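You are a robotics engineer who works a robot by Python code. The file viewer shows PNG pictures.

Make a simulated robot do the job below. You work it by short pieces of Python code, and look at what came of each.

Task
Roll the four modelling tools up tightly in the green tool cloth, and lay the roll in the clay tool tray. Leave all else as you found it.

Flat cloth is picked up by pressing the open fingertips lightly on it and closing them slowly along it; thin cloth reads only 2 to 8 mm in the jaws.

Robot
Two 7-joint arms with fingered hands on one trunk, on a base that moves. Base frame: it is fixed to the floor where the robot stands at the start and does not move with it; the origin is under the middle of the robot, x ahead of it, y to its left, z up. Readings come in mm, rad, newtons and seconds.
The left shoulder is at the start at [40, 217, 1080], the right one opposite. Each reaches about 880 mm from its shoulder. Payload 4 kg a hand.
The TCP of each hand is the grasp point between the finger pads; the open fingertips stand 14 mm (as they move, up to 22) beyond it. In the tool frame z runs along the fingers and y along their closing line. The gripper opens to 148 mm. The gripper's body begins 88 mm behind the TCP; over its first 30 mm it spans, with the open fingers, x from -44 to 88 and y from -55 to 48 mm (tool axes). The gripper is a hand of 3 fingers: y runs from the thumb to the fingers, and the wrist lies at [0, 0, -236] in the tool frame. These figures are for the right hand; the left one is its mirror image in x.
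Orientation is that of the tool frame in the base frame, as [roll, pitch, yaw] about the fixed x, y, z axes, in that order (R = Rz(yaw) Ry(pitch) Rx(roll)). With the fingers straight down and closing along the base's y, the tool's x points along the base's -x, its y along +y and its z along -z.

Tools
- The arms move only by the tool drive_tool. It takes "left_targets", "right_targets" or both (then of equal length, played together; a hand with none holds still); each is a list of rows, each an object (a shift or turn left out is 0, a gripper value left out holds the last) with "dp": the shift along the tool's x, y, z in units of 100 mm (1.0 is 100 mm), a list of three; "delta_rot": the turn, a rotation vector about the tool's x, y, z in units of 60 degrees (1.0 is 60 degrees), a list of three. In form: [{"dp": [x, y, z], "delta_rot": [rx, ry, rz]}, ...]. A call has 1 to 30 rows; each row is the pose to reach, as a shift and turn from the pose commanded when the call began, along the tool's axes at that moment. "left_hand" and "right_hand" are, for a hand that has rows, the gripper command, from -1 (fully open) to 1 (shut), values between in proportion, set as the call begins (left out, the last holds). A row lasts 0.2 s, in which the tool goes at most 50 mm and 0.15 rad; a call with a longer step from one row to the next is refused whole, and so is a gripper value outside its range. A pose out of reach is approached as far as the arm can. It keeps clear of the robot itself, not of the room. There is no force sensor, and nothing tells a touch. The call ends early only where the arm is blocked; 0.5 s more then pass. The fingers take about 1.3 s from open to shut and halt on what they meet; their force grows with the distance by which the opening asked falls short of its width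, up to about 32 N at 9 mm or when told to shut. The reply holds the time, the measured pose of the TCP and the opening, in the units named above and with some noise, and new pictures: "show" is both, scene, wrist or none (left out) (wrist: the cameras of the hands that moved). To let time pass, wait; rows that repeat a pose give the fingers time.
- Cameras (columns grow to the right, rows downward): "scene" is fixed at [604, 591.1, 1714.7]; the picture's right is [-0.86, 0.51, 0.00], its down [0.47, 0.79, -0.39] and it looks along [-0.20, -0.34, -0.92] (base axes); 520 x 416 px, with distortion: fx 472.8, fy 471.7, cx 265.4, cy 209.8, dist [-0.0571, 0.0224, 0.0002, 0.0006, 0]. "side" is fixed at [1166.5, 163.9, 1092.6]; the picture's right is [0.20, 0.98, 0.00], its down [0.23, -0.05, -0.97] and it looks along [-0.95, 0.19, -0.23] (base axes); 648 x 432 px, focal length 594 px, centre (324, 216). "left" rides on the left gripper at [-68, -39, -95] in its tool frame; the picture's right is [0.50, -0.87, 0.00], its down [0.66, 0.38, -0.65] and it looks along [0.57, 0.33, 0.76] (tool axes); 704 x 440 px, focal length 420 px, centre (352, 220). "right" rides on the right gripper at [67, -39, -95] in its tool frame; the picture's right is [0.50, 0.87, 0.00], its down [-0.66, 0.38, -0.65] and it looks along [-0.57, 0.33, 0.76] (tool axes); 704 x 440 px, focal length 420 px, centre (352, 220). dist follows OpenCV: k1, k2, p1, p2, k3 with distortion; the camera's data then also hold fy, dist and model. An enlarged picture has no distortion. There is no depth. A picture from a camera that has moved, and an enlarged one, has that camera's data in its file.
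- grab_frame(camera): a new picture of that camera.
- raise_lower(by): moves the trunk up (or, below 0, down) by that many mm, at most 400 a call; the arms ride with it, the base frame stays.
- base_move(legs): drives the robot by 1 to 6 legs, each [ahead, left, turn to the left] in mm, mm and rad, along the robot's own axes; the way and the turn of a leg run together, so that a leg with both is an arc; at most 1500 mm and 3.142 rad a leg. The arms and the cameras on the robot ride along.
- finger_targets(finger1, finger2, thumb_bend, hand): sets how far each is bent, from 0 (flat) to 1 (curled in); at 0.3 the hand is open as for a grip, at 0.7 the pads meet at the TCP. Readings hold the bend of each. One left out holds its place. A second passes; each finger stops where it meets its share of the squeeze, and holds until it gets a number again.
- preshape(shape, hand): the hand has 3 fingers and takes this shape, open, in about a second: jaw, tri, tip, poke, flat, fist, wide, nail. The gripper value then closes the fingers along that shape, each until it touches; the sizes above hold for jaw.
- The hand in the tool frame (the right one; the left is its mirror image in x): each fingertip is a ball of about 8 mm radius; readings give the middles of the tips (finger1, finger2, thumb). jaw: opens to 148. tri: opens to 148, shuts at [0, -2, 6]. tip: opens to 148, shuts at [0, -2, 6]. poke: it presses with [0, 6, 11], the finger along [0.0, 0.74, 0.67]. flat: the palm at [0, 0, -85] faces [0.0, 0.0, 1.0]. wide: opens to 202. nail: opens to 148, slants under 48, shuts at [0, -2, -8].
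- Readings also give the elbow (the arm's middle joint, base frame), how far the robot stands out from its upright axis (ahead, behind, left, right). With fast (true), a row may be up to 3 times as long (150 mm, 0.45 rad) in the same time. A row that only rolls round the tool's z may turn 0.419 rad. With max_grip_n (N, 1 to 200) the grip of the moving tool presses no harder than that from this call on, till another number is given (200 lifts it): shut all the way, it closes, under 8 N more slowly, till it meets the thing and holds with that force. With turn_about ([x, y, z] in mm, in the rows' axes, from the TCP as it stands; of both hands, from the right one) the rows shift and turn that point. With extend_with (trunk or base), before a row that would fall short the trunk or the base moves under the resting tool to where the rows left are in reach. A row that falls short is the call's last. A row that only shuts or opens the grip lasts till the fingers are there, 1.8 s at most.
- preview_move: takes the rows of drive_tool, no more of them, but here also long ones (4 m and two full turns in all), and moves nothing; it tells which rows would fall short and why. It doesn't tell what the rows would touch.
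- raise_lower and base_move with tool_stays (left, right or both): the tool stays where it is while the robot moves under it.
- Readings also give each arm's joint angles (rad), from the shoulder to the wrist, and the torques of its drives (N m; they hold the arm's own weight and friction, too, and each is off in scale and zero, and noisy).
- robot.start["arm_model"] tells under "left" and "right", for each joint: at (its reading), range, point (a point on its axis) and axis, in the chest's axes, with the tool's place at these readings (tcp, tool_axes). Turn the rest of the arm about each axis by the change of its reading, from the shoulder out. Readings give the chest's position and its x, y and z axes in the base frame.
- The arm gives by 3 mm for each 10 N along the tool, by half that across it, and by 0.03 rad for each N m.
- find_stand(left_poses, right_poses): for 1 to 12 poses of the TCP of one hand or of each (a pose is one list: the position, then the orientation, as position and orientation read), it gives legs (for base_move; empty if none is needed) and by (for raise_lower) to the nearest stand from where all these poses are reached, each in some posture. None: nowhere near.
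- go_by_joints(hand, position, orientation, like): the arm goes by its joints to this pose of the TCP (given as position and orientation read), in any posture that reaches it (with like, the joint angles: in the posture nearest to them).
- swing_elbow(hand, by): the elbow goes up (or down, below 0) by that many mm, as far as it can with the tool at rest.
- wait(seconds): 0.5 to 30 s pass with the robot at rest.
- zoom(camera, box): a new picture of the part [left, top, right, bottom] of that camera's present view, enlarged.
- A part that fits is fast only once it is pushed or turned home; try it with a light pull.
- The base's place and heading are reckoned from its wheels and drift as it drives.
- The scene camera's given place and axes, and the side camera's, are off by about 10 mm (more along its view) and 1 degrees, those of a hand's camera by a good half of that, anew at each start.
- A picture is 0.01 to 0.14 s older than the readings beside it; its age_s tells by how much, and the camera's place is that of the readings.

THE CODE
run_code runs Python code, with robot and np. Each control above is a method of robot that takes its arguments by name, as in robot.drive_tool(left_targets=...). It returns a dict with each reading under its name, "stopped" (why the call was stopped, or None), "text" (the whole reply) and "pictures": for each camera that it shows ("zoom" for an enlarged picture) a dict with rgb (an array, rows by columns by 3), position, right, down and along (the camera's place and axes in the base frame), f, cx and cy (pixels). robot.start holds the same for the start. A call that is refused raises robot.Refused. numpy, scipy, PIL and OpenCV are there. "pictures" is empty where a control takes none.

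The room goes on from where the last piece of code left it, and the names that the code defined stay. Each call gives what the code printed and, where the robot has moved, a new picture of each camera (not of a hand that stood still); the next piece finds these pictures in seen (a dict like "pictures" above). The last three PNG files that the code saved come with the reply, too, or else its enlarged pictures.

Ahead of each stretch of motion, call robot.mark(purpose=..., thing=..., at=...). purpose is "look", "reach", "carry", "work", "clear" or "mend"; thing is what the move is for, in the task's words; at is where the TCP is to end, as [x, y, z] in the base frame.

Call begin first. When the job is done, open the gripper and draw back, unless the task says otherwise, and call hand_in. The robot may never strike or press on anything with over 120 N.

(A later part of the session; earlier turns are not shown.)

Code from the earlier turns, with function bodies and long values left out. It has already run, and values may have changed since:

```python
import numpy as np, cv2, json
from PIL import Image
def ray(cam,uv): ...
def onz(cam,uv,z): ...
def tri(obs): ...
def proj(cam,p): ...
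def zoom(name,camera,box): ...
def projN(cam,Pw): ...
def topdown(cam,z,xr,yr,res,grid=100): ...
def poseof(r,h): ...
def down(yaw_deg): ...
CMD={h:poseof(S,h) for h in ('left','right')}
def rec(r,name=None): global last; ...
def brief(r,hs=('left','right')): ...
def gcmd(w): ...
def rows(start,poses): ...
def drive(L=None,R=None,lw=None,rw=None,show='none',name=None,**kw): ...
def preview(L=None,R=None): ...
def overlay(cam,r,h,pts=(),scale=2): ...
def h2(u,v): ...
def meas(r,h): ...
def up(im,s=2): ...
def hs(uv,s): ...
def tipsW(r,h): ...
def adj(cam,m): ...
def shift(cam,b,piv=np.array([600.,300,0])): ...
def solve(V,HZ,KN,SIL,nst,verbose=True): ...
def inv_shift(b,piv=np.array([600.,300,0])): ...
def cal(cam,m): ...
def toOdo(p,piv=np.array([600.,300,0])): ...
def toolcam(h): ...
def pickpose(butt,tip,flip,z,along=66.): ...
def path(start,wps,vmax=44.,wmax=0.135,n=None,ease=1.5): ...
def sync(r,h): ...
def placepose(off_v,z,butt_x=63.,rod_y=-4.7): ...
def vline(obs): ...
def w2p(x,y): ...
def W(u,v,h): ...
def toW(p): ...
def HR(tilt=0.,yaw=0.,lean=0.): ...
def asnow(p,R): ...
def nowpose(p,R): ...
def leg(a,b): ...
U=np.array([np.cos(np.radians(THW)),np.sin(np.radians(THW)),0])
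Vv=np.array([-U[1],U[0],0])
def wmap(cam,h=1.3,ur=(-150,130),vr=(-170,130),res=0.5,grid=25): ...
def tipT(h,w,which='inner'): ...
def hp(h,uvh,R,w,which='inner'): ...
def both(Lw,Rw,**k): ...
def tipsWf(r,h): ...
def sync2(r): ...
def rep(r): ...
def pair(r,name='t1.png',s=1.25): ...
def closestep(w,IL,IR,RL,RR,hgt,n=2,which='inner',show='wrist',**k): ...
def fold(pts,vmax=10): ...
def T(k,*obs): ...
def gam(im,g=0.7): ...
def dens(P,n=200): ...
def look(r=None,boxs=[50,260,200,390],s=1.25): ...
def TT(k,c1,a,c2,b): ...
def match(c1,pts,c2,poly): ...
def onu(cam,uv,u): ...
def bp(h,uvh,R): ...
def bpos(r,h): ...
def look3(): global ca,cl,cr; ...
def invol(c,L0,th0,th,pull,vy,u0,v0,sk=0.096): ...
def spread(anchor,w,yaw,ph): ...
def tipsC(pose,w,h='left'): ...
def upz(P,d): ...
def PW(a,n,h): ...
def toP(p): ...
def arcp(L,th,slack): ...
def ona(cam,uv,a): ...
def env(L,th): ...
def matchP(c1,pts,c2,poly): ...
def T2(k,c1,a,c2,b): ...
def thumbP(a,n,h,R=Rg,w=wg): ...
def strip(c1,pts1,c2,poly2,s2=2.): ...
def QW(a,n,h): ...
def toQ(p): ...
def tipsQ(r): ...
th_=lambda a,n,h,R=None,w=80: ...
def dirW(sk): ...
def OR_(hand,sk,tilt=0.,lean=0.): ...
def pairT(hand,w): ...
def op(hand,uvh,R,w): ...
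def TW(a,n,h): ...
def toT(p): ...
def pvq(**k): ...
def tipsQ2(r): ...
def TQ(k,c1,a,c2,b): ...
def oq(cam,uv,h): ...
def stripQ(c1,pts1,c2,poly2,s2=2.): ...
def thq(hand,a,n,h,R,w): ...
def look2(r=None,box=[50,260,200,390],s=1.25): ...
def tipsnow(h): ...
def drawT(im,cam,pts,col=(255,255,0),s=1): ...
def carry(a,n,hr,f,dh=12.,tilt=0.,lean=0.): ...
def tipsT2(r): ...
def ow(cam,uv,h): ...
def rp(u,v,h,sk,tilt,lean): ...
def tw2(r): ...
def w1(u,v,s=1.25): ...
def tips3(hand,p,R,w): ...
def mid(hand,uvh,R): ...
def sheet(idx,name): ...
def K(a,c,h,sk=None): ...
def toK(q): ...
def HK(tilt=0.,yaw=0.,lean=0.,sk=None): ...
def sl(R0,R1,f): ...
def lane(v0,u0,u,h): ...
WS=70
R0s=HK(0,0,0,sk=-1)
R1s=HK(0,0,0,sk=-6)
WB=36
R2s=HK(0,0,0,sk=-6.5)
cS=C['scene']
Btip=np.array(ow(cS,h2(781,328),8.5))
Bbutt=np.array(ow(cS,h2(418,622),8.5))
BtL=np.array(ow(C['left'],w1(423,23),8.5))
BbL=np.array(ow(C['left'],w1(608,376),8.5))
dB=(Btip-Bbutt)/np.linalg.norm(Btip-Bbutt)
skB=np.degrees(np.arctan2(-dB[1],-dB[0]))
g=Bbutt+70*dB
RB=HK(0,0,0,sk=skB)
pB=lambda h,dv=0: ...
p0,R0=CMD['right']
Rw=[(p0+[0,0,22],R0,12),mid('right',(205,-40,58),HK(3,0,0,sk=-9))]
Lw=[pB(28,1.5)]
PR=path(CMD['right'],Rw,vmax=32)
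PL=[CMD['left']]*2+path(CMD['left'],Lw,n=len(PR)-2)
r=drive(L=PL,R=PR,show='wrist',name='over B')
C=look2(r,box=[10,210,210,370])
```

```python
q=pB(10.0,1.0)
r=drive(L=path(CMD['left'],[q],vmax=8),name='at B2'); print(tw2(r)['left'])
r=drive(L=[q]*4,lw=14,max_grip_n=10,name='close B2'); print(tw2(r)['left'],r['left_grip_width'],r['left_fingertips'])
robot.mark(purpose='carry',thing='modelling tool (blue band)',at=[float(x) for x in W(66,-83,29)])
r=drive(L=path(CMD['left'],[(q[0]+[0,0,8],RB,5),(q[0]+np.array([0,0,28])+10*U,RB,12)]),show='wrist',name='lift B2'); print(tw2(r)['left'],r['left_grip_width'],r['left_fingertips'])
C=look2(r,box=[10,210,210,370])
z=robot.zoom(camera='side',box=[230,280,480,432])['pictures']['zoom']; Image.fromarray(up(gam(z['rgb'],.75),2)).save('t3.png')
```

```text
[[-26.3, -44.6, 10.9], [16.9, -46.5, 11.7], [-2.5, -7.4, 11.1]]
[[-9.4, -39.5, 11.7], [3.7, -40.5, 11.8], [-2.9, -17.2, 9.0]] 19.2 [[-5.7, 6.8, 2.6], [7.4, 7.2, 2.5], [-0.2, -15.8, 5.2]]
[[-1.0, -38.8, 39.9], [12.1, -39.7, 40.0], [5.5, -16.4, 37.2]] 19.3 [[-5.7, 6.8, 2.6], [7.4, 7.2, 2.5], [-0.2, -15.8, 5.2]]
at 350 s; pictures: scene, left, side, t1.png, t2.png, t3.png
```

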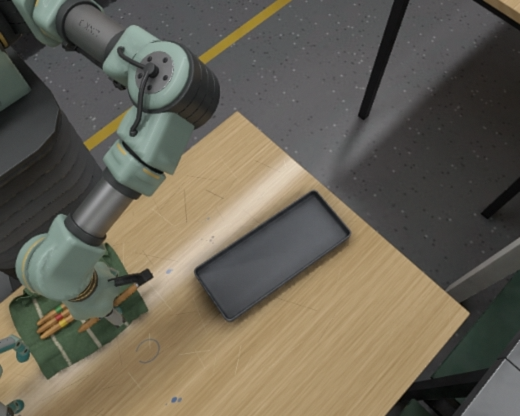

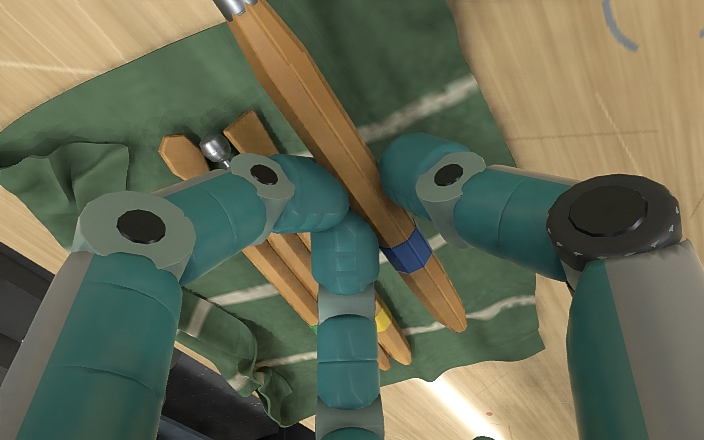

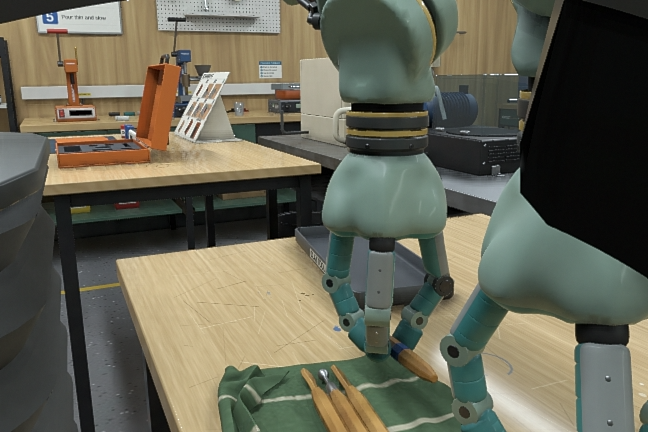

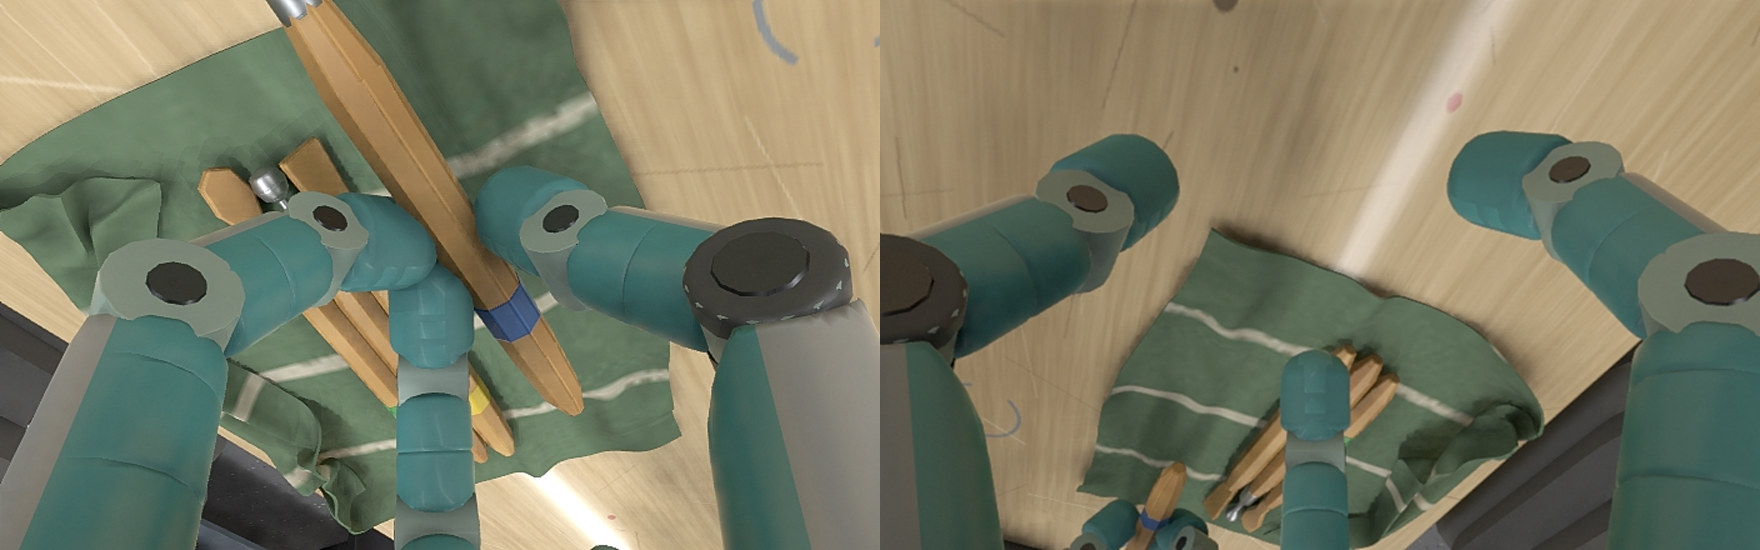

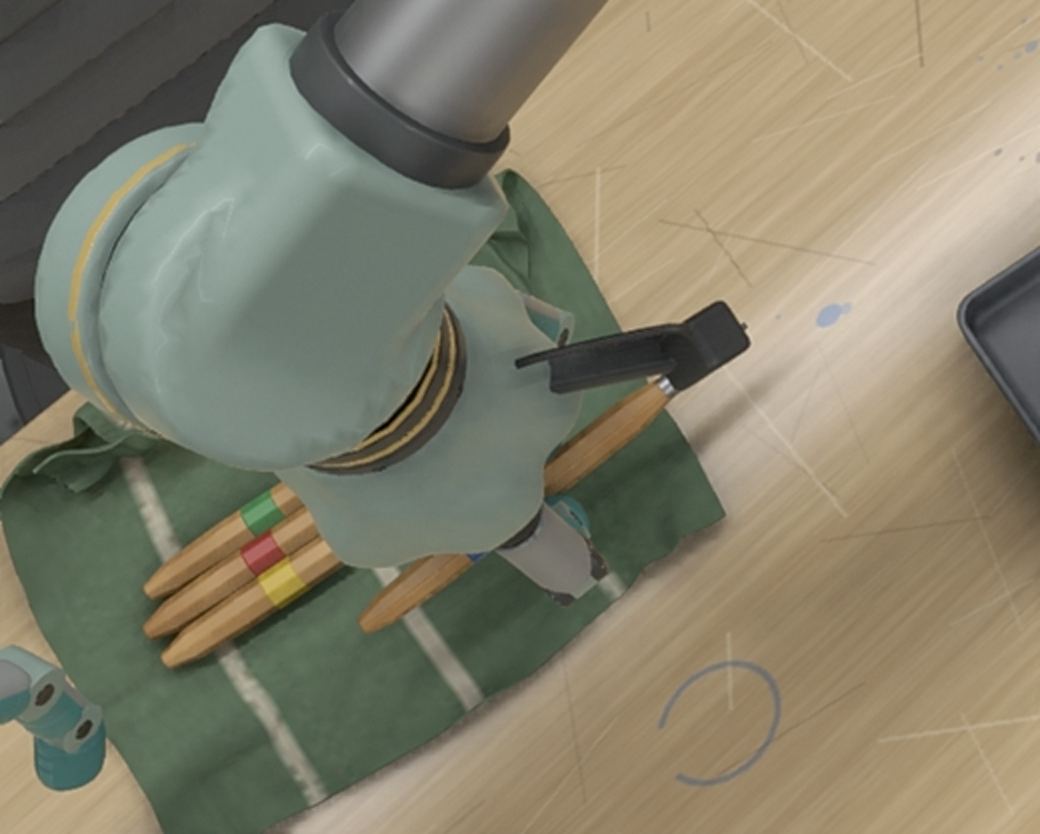

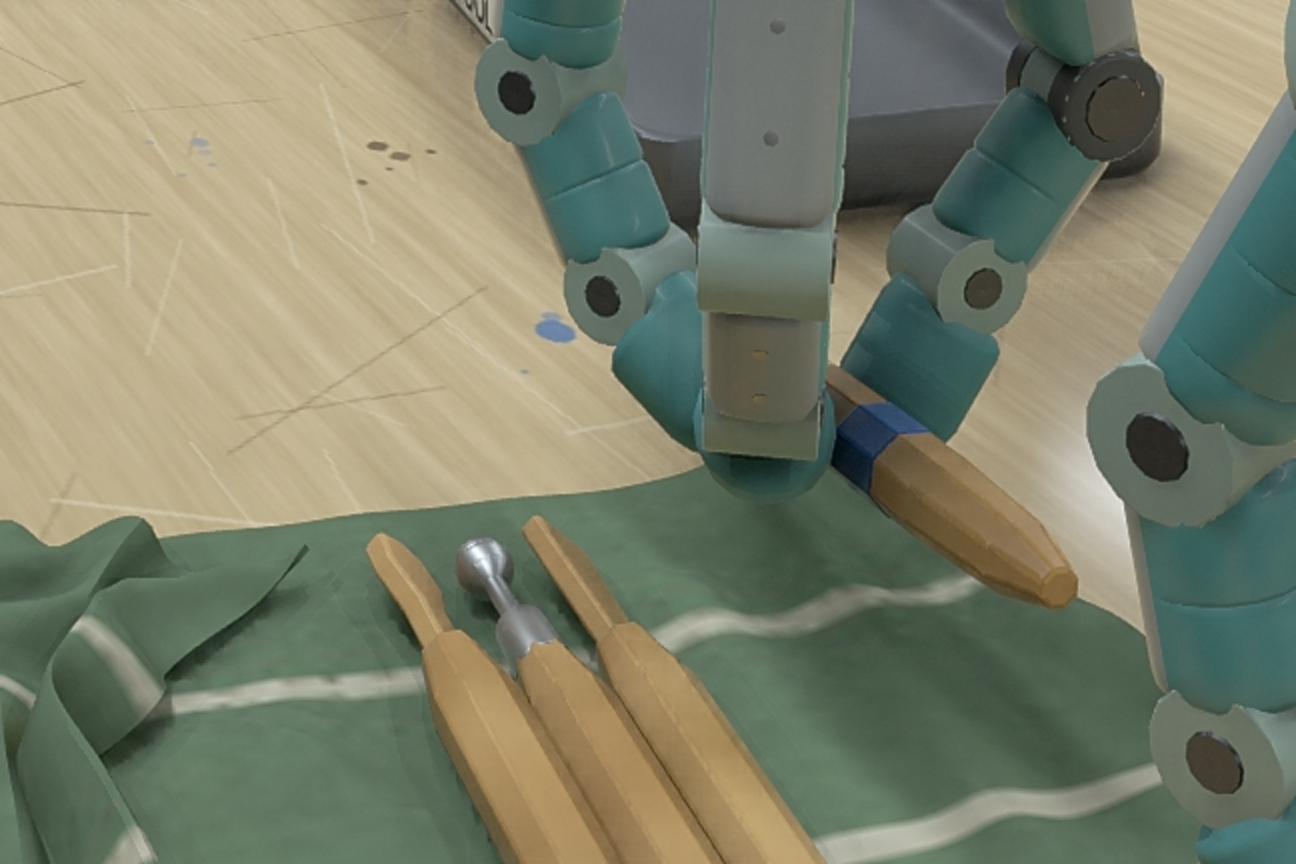

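```python
cZ=cal(z,'side'); cL=C['left']; cS=C['scene']; cR=C['right']
pb,e=tri([(cL,w1(574,410)),(cS,h2(364,626)),(cZ,h2(1058,588)),(cR,w1(1179-880,466))]); print('butt',toW(pb).round(1),np.round(e,1))
pf,e=tri([(cL,w1(303,12)),(cS,h2(662,390))]); print('ferrule',toW(pf).round(1),np.round(e,1))
pd,e=tri([(cL,w1(508,315)),(cZ,h2(878,445)),(cR,w1(1151-880,525))]); print('band',toW(pd).round(1),np.round(e,1))
pm,Rm=meas(r,'left'); print('in hand',[Rm.inv().apply(x-pm).round(1) for x in (pb,pd,pf)], toW(pm))
for nm,obs in {'Y butt':[(cL,w1(507,452)),(cS,h2(165,662)),(cR,w1(1349-880,346))],'R butt':[(cL,w1(481,459)),(cS,h2(147,631)),(cR,w1(1375-880,356))],'R ball':[(cL,w1(269,186)),(cZ,h2(485,566))],'G butt':[(cS,h2(147,592)),(cR,w1(1394-880,378))]}.items():
    p,e=tri(obs); print(nm,toW(p).round(1),np.round(e,1))
print('Y c',ow(cL,w1(280,165),8.5),ow(cL,w1(316,138),8.5),'G tip',ow(cL,w1(211,168),8.5))
```

```text
butt [ 73.5 -29.6  40. ] [0.6 0.5 0.3 0.4]
ferrule [-48.9 -33.2  13. ] [0.2 0.2]
band [ 25.8 -27.8  41.8] [0.5 2.1 2. ]
in hand [array([68.4, -5.6,  2.5]), array([20.6, -5.3,  0.7]), array([-53.9,   3.1,  29.4])] [  5.  -32.2  42.5]
Y butt [135.6 -80.2   7.1] [1.4 0.7 1. ]
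R butt [134.2 -92.9   7.3] [1.2 0.6 1.5]
R ball [-20.5 -71.9   7.9] [0.6 0.6]
G butt [ 126.9 -103.8    8.8] [0.2 0.2]
Y c [-24.0, -65.0, 8.5] [-24.8, -51.8, 8.5] G tip [-33.2, -81.0, 8.5]
at 350 s; pictures: none, as the robot has not moved
```

```python
RG=HK(5,0,0,sk=-7.4); RODT=np.array([0,-5.5,2.0])
pG=lambda h,du=0,dv=0: (W(66.7+du,-77.3+dv,h)-RG.apply(RODT),RG)
PL=path(CMD['left'],[pG(40,-6,5),pG(30,0,1.2)+(9,)],vmax=26); print(len(PL),pvq(L=PL))
r=drive(L=PL,show='wrist',name='B over groove'); print(tw2(r)['left'],r['left_grip_width'],r['left_fingertips'])
pm,Rm=meas(r,'left'); print('rod',toW(pm+Rm.apply(RODT)).round(1),'butt',toW(pm+Rm.apply([68.4,-5.6,2.5])).round(1))
C=look2(r,box=[10,210,210,370])
z=robot.zoom(camera='side',box=[260,310,445,432])['pictures']['zoom']; Image.fromarray(up(gam(z['rgb'],.75),2)).save('t3.png')
```

```text
6 every row is in reach
[[59.2, -88.9, 25.4], [72.1, -91.0, 25.4], [67.6, -67.1, 24.7]] 19.3 [[-5.7, 6.8, 2.6], [7.4, 7.2, 2.5], [-0.2, -15.8, 5.2]]
rod [ 66.4 -77.5  27. ] butt [134.3 -86.4  26.5]
at 352 s; pictures: scene, left, side, t1.png, t2.png, t3.png
```

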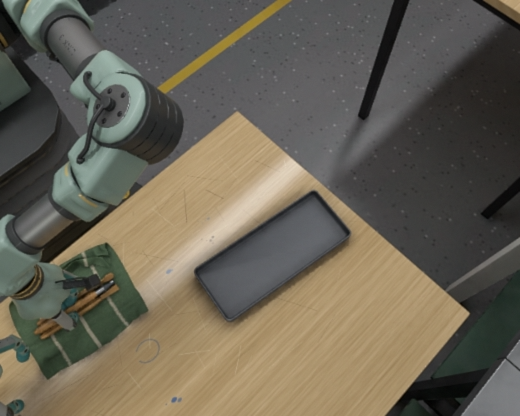

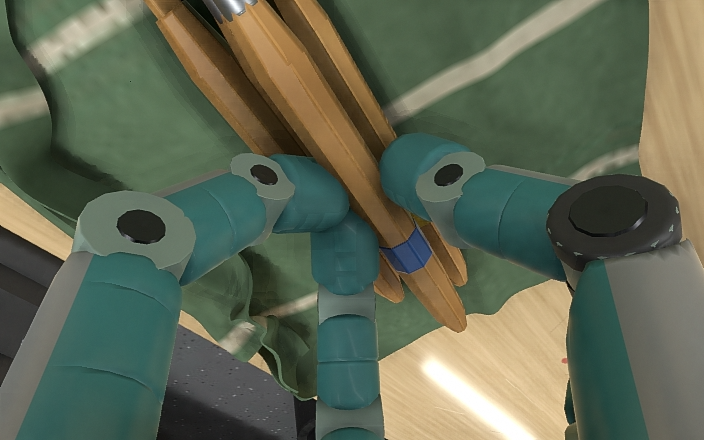

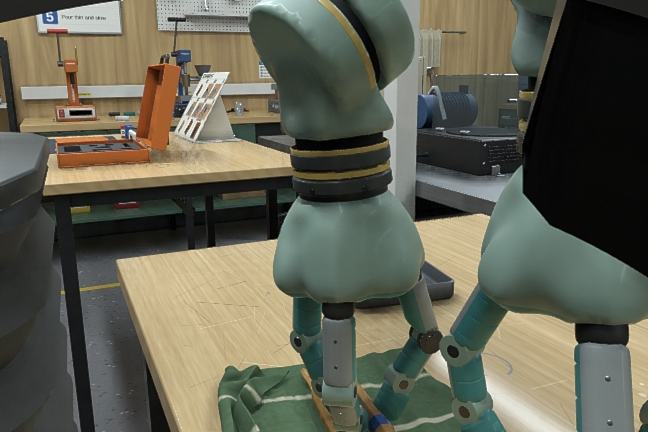

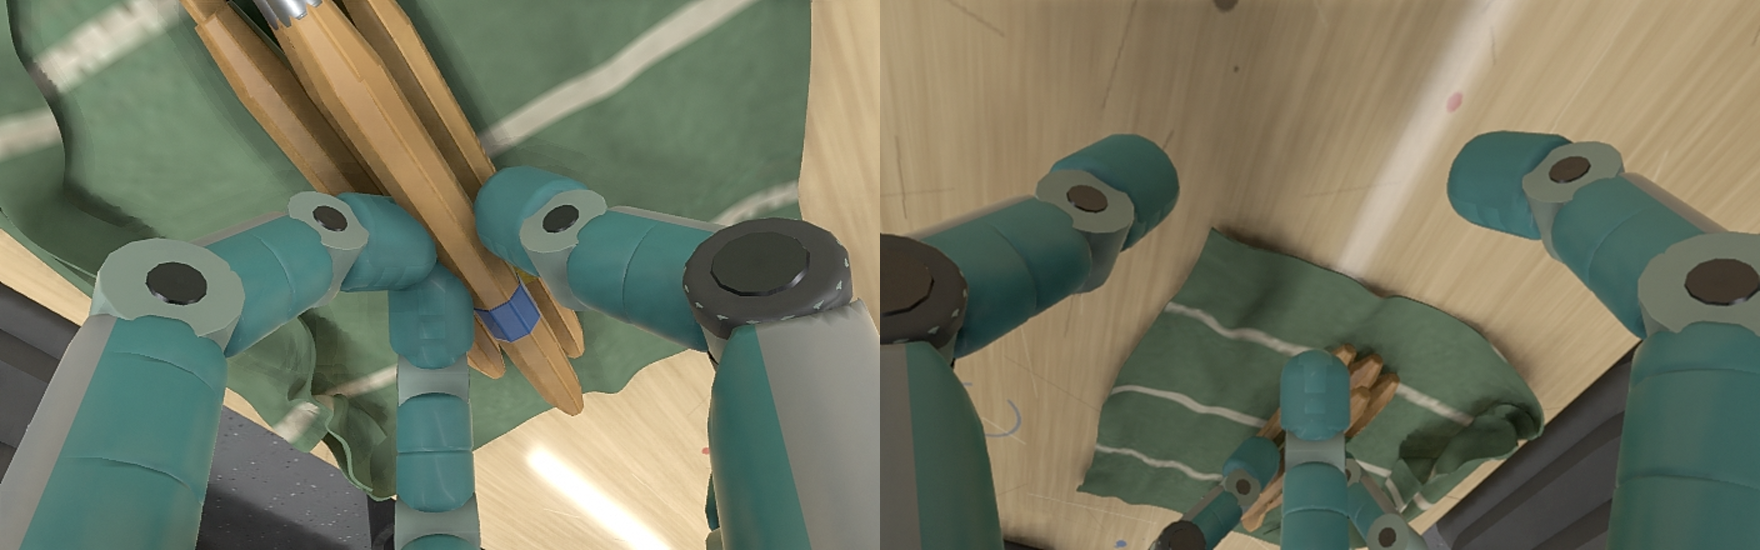

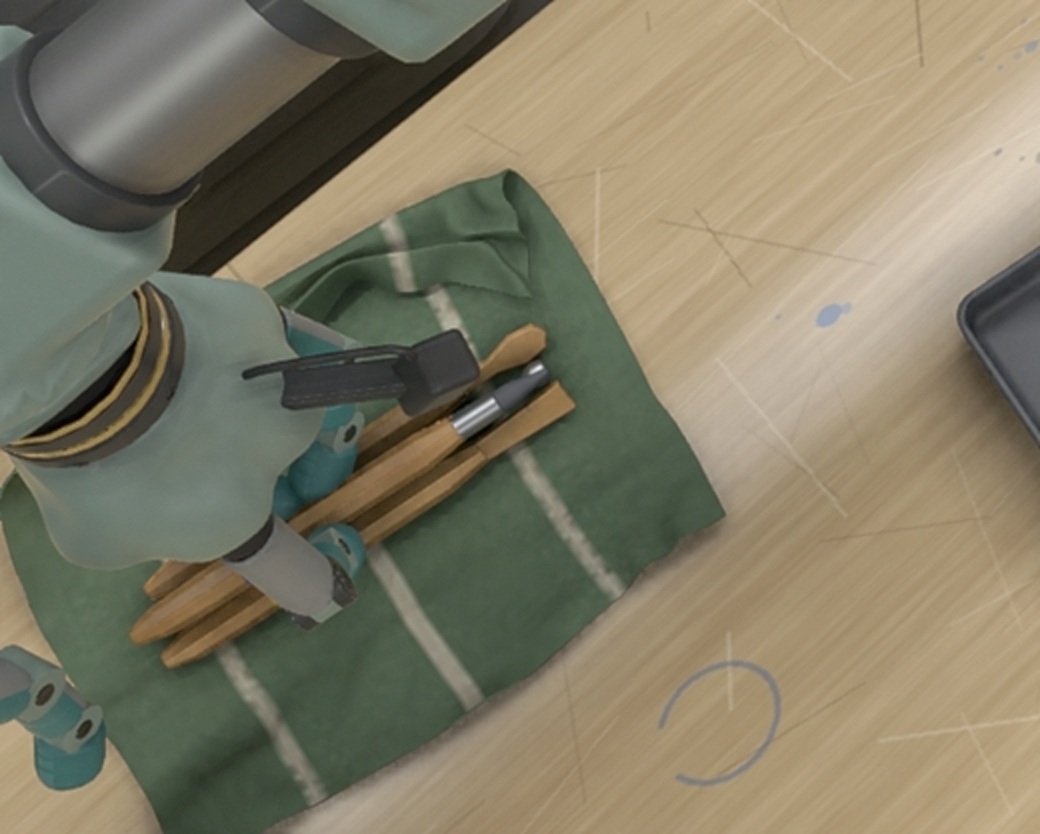

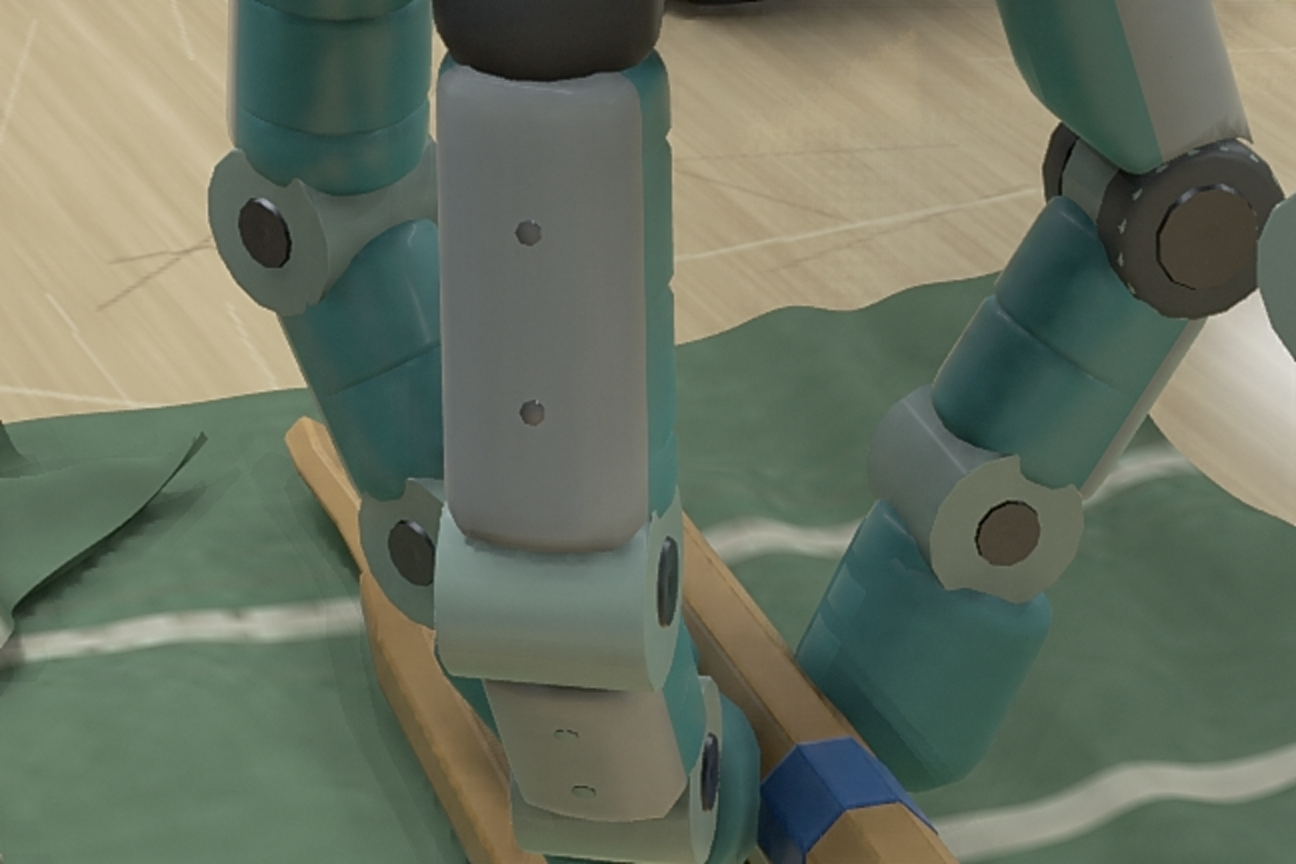

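```python
cS=C['scene']; cL=C['left']; cR=C['right']
print('B butt',ow(cS,h2(133,637),26.5),'B tip',ow(cS,h2(539,369),27))
p,e=tri([(cL,w1(574,410)),(cS,h2(133,637))]); print(toW(p).round(1),np.round(e,1))
print('Y butt L',ow(cL,w1(575,352),7.6),'G butt L',ow(cL,w1(497,374),7.6))
p0,R0=CMD['left']
r=drive(L=[(p0+[0,0,-2],R0),(p0+[0,0,-3.3],R0)],name='B down'); print(tw2(r)['left'],r['left_fingertips'],r['left_joint torques'])
```

```text
B butt [134.8, -86.4, 26.5] B tip [-22.2, -65.0, 27.0]
[135.  -87.4  25.7] [0.6 0.6]
Y butt L [133.7, -81.1, 7.6] G butt L [125.4, -105.7, 7.6]
[[59.2, -89.1, 24.0], [72.1, -91.2, 24.1], [67.6, -67.3, 23.3]] [[-5.7, 6.8, 2.6], [7.4, 7.2, 2.5], [-0.2, -15.8, 5.2]] [15.87, 0.02, 4.93, -0.04, -0.23, 0.03, -0.01]
at 353 s; pictures: scene, side
```

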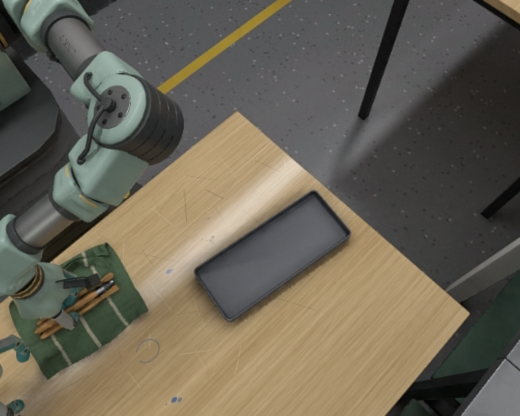

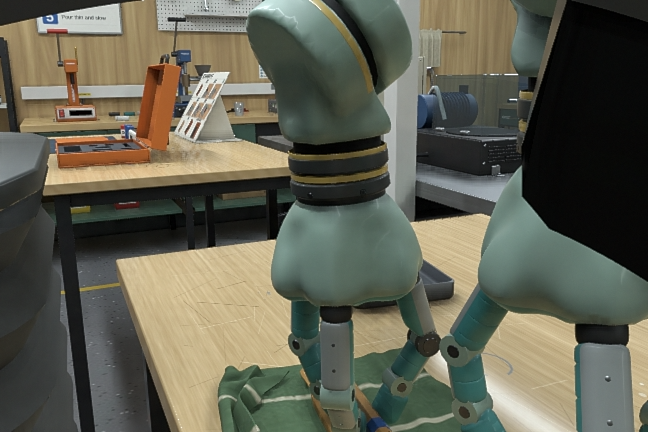

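```python
p0,R0=CMD['left']
robot.mark(purpose='clear',thing='modelling tool (blue band)',at=[float(x) for x in p0+[0,0,22]])
r=drive(L=[(p0+[0,0,d],R0) for d in (0.5,2.5,4,6,13,22)],lw=38,max_grip_n=200,show='wrist',name='B released'); print(tw2(r)['left'],r['left_grip_width'])
C=look2(r,box=[10,210,210,370])
z=robot.zoom(camera='side',box=[260,310,445,432])['pictures']['zoom']; Image.fromarray(up(gam(z['rgb'],.75),2)).save('t3.png')
```

```text
[[39.8, -94.3, 41.1], [87.7, -100.6, 41.3], [69.2, -56.7, 44.6]] 38.0
at 355 s; pictures: scene, left, side, t1.png, t2.png, t3.png
```

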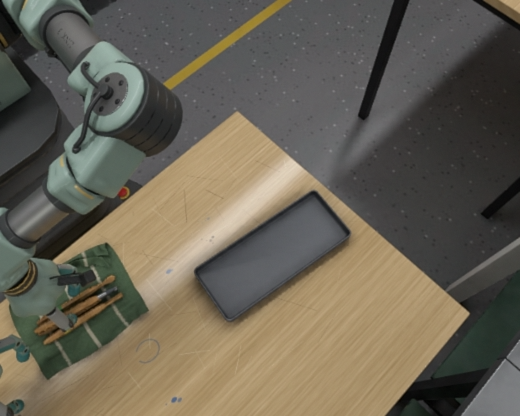

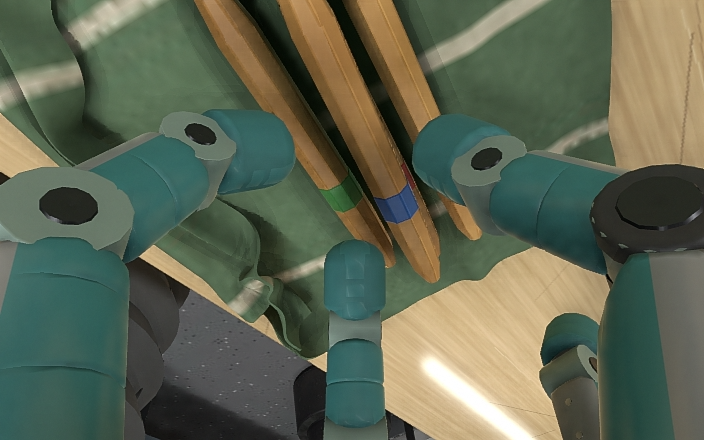

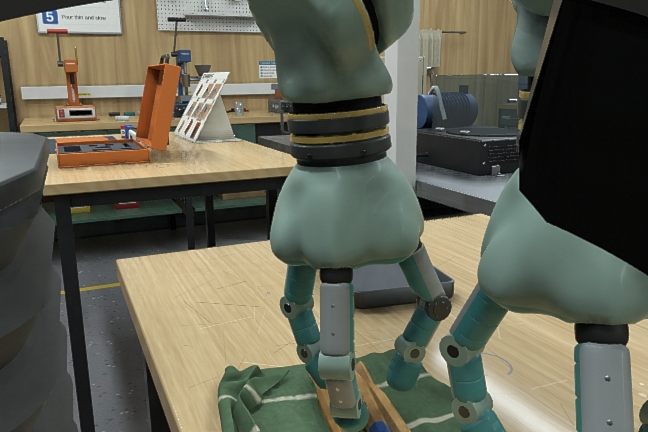

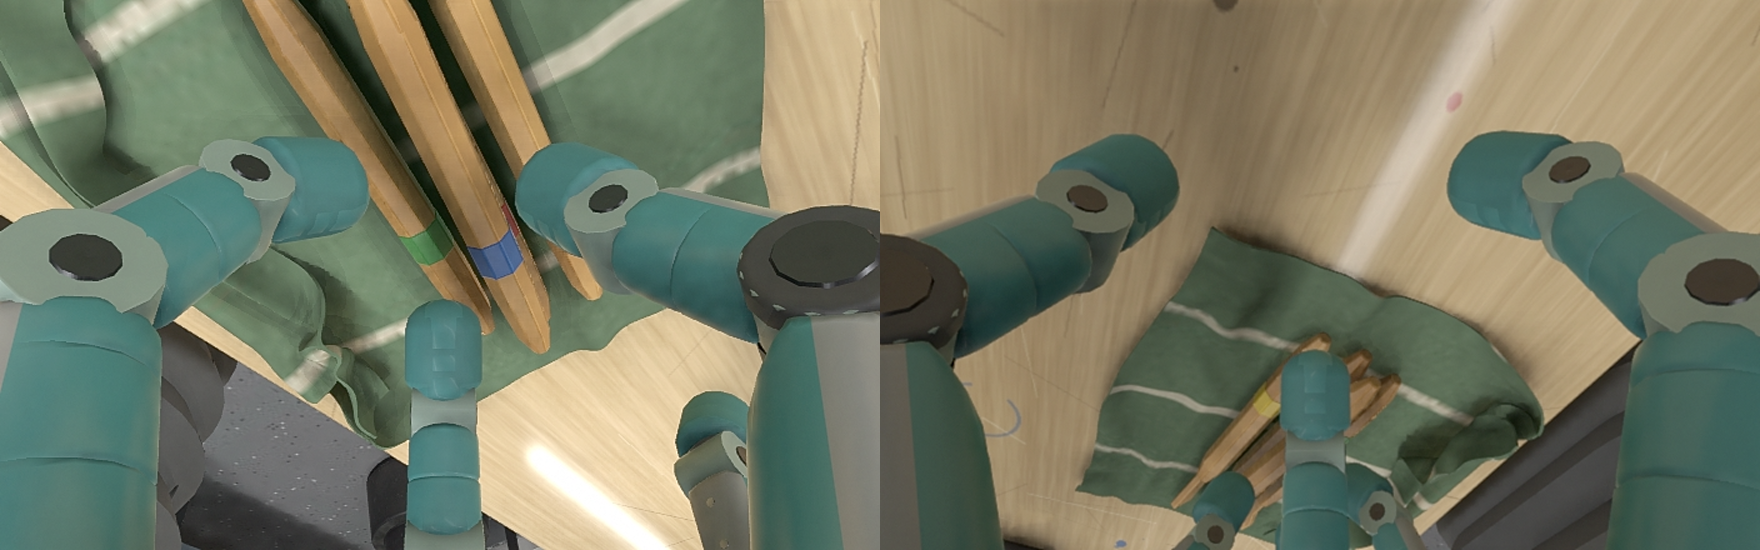

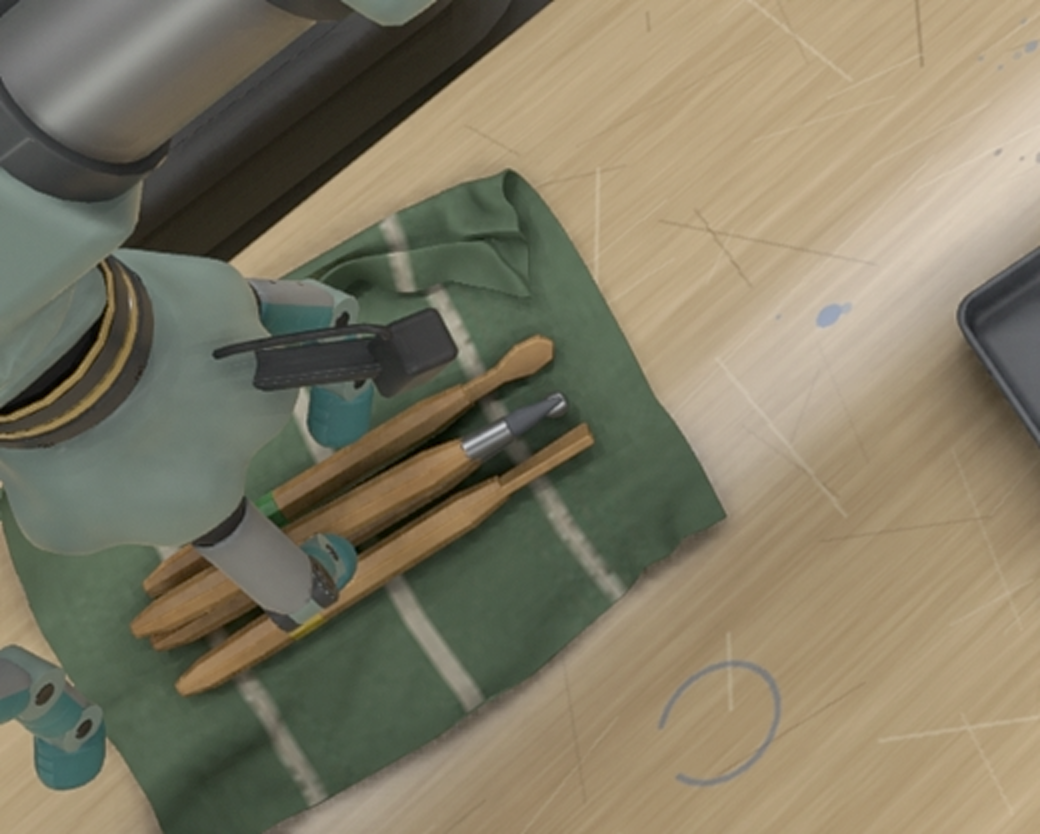

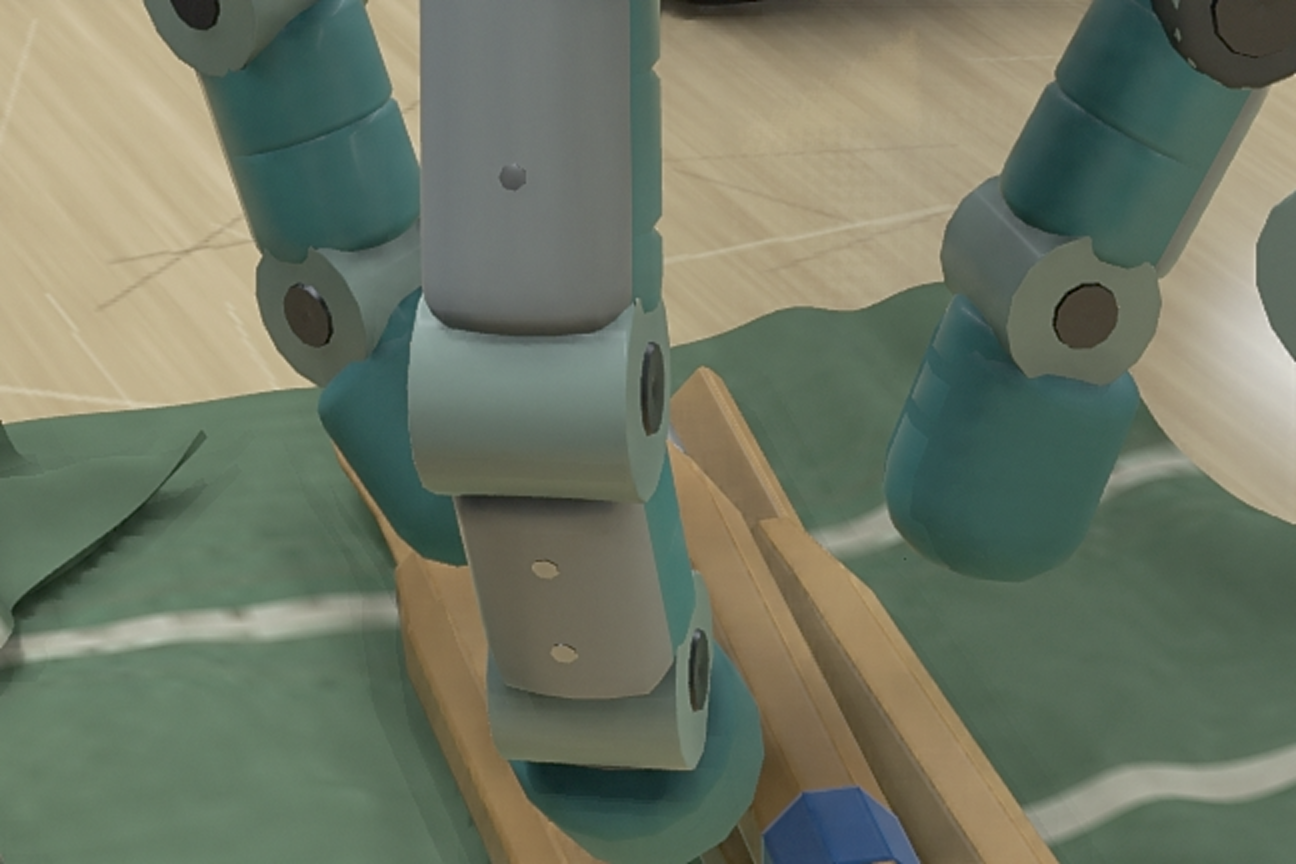

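```python
cS=C['scene']; cL=C['left']; cR=C['right']
z1=robot.zoom(camera='right',box=[260,250,440,440])['pictures']['zoom']; Image.fromarray(up(gam(z1['rgb'],.6),2)).save('t1.png')
z2=robot.zoom(camera='scene',box=[25,265,135,353])['pictures']['zoom']; Image.fromarray(up(gam(z2['rgb'],.7),2)).save('t2.png')
z3=robot.zoom(camera='left',box=[180,0,500,300])['pictures']['zoom']; Image.fromarray(up(gam(z3['rgb'],.7),2)).save('t3.png')
for nm,obs in {'B butt':[(cL,w1(541,348)),(cS,h2(135,632)),(cR,w1(1364-880,354))],'Y butt':[(cL,w1(594,295)),(cS,h2(180,688)),(cR,w1(1325-880,338))],'G butt':[(cL,w1(488,331)),(cS,h2(146,587)),(cR,w1(1395-880,378))]}.items():
    p,e=tri(obs); print(nm,toW(p).round(1),np.round(e,1))
print('R butt',ow(cS,h2(155,644),7.6),'R ball',ow(cS,h2(556,404),7.6),'B tip@19',ow(cS,h2(560,397),19),'G tip',ow(cS,h2(549,342),7.6),'Y tip',ow(cS,h2(589,432),7.6))
```

```text
B butt [137.2 -90.4  13.6] [3.7 2.6 6. ]
Y butt [136.7 -68.7   7.5] [0.6 0.6 0.4]
G butt [ 125.8 -105.8    7.8] [0.6 0.7 1. ]
R butt [135.2, -87.3, 7.6] R ball [-17.7, -58.2, 7.6] B tip@19 [-21.0, -54.7, 19.0] G tip [-29.9, -78.7, 7.6] Y tip [-20.0, -41.5, 7.6]
at 355 s; pictures: t1.png, t2.png, t3.png
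```

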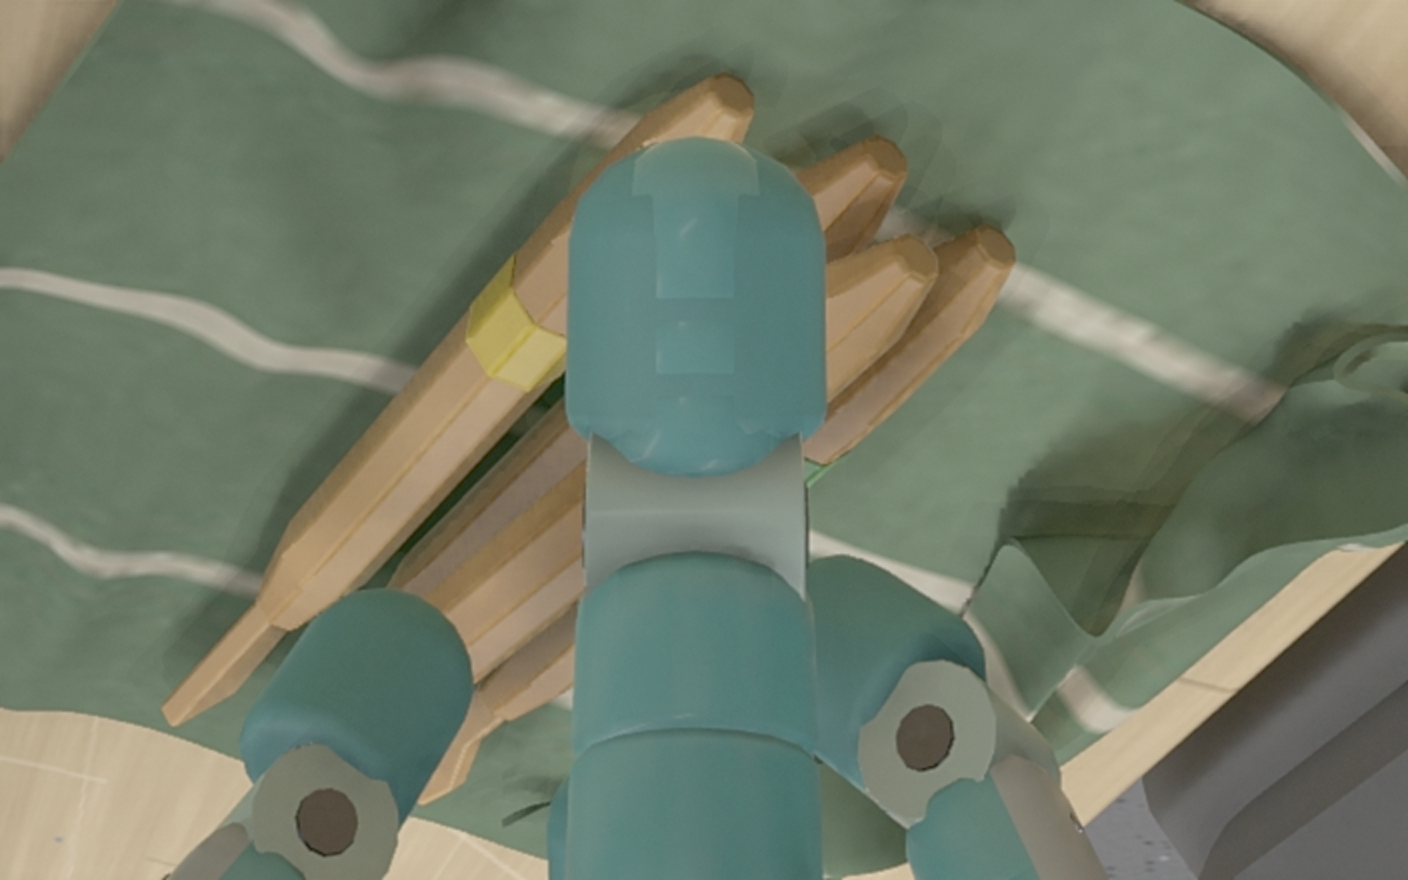

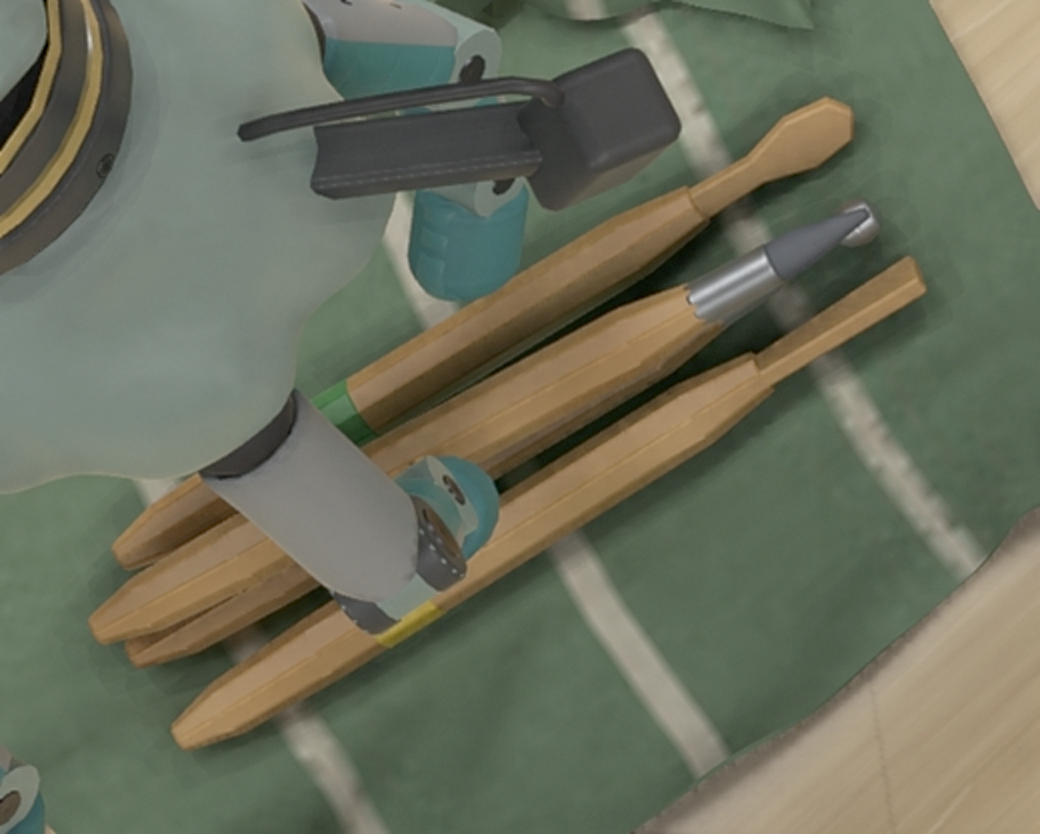

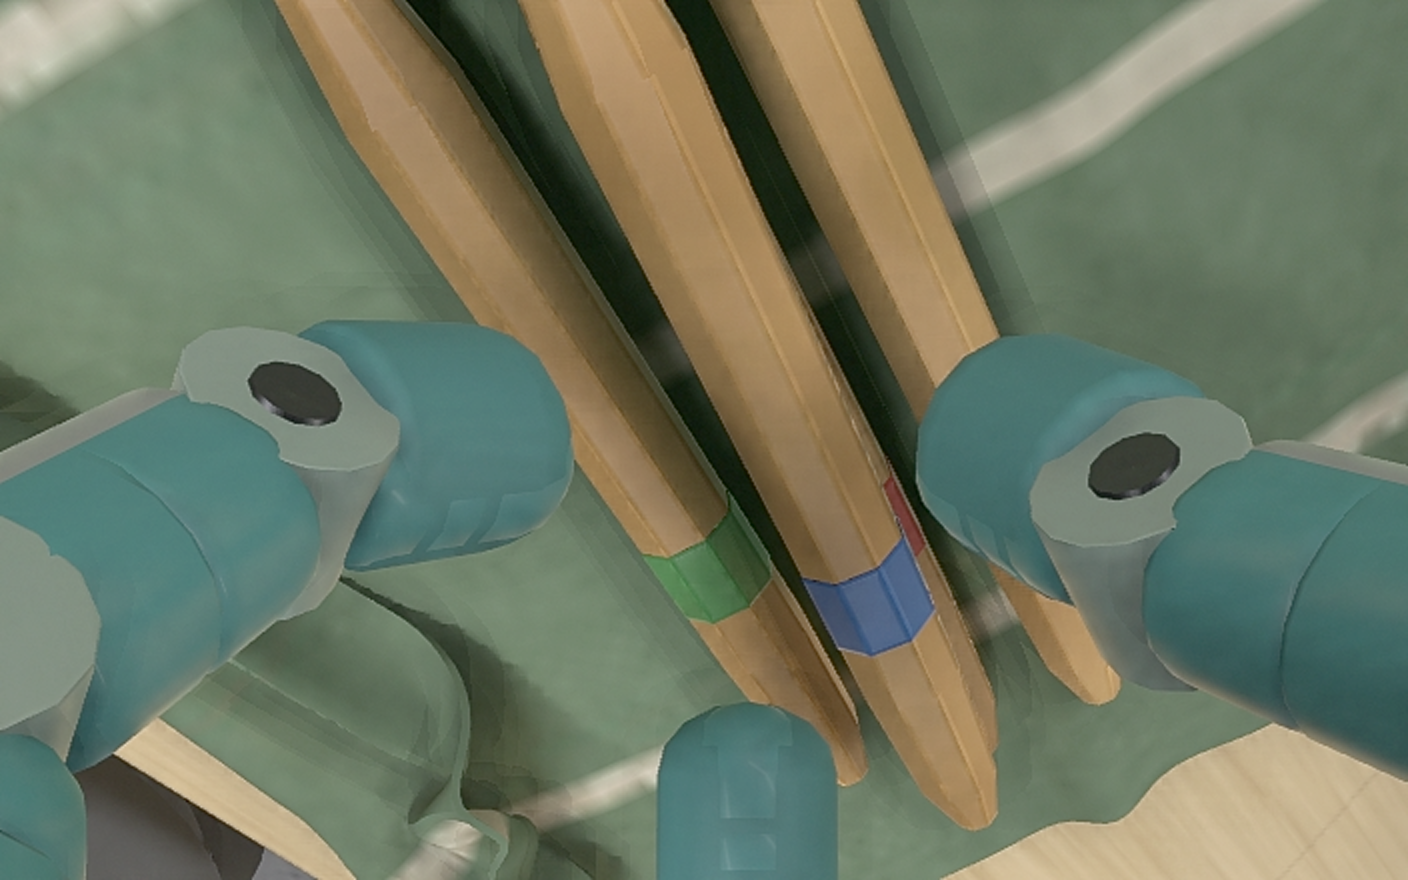

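```python
print('cmd tips',tips3('left',*CMD['left'],38))
skq=-10.3; RQ=HK(0,0,0,sk=skq); nq=dirW(skq+90); Rax=lambda d,h: (W(63,-73.6,h+6)+nq*d+1.2*Vv,RQ)
WQ=90
PL=path(CMD['left'],[Rax(-11.3,40)+(4,),Rax(-11.3,14.3)+(9,)]); print(len(PL),tips3('left',*PL[-1],WQ),pvq(L=PL))
PL=[PL[0]]+PL
robot.mark(purpose='mend',thing='modelling tools',at=[float(x) for x in PL[-1][0]])
r=drive(L=PL,lw=WQ,max_grip_n=200,show='wrist',name='astride pile'); print(tw2(r)['left'],r['left_grip_width'])
C=look2(r,box=[10,210,210,370])
z=robot.zoom(camera='side',box=[240,300,460,432])['pictures']['zoom']; Image.fromarray(up(gam(z['rgb'],.75),2)).save('t3.png')
```

```text
cmd tips [[41.1, -91.5, 43.1], [87.5, -97.5, 43.1], [69.5, -54.5, 46.6]]
7 [[11.1, -101.4, 14.3], [101.4, -117.8, 14.3], [70.5, -31.4, 14.3]] every row is in reach
[[11.4, -101.6, 14.2], [101.7, -119.0, 15.3], [71.5, -32.2, 15.2]] 89.5
at 357 s; pictures: scene, left, side, t1.png, t2.png, t3.png
```

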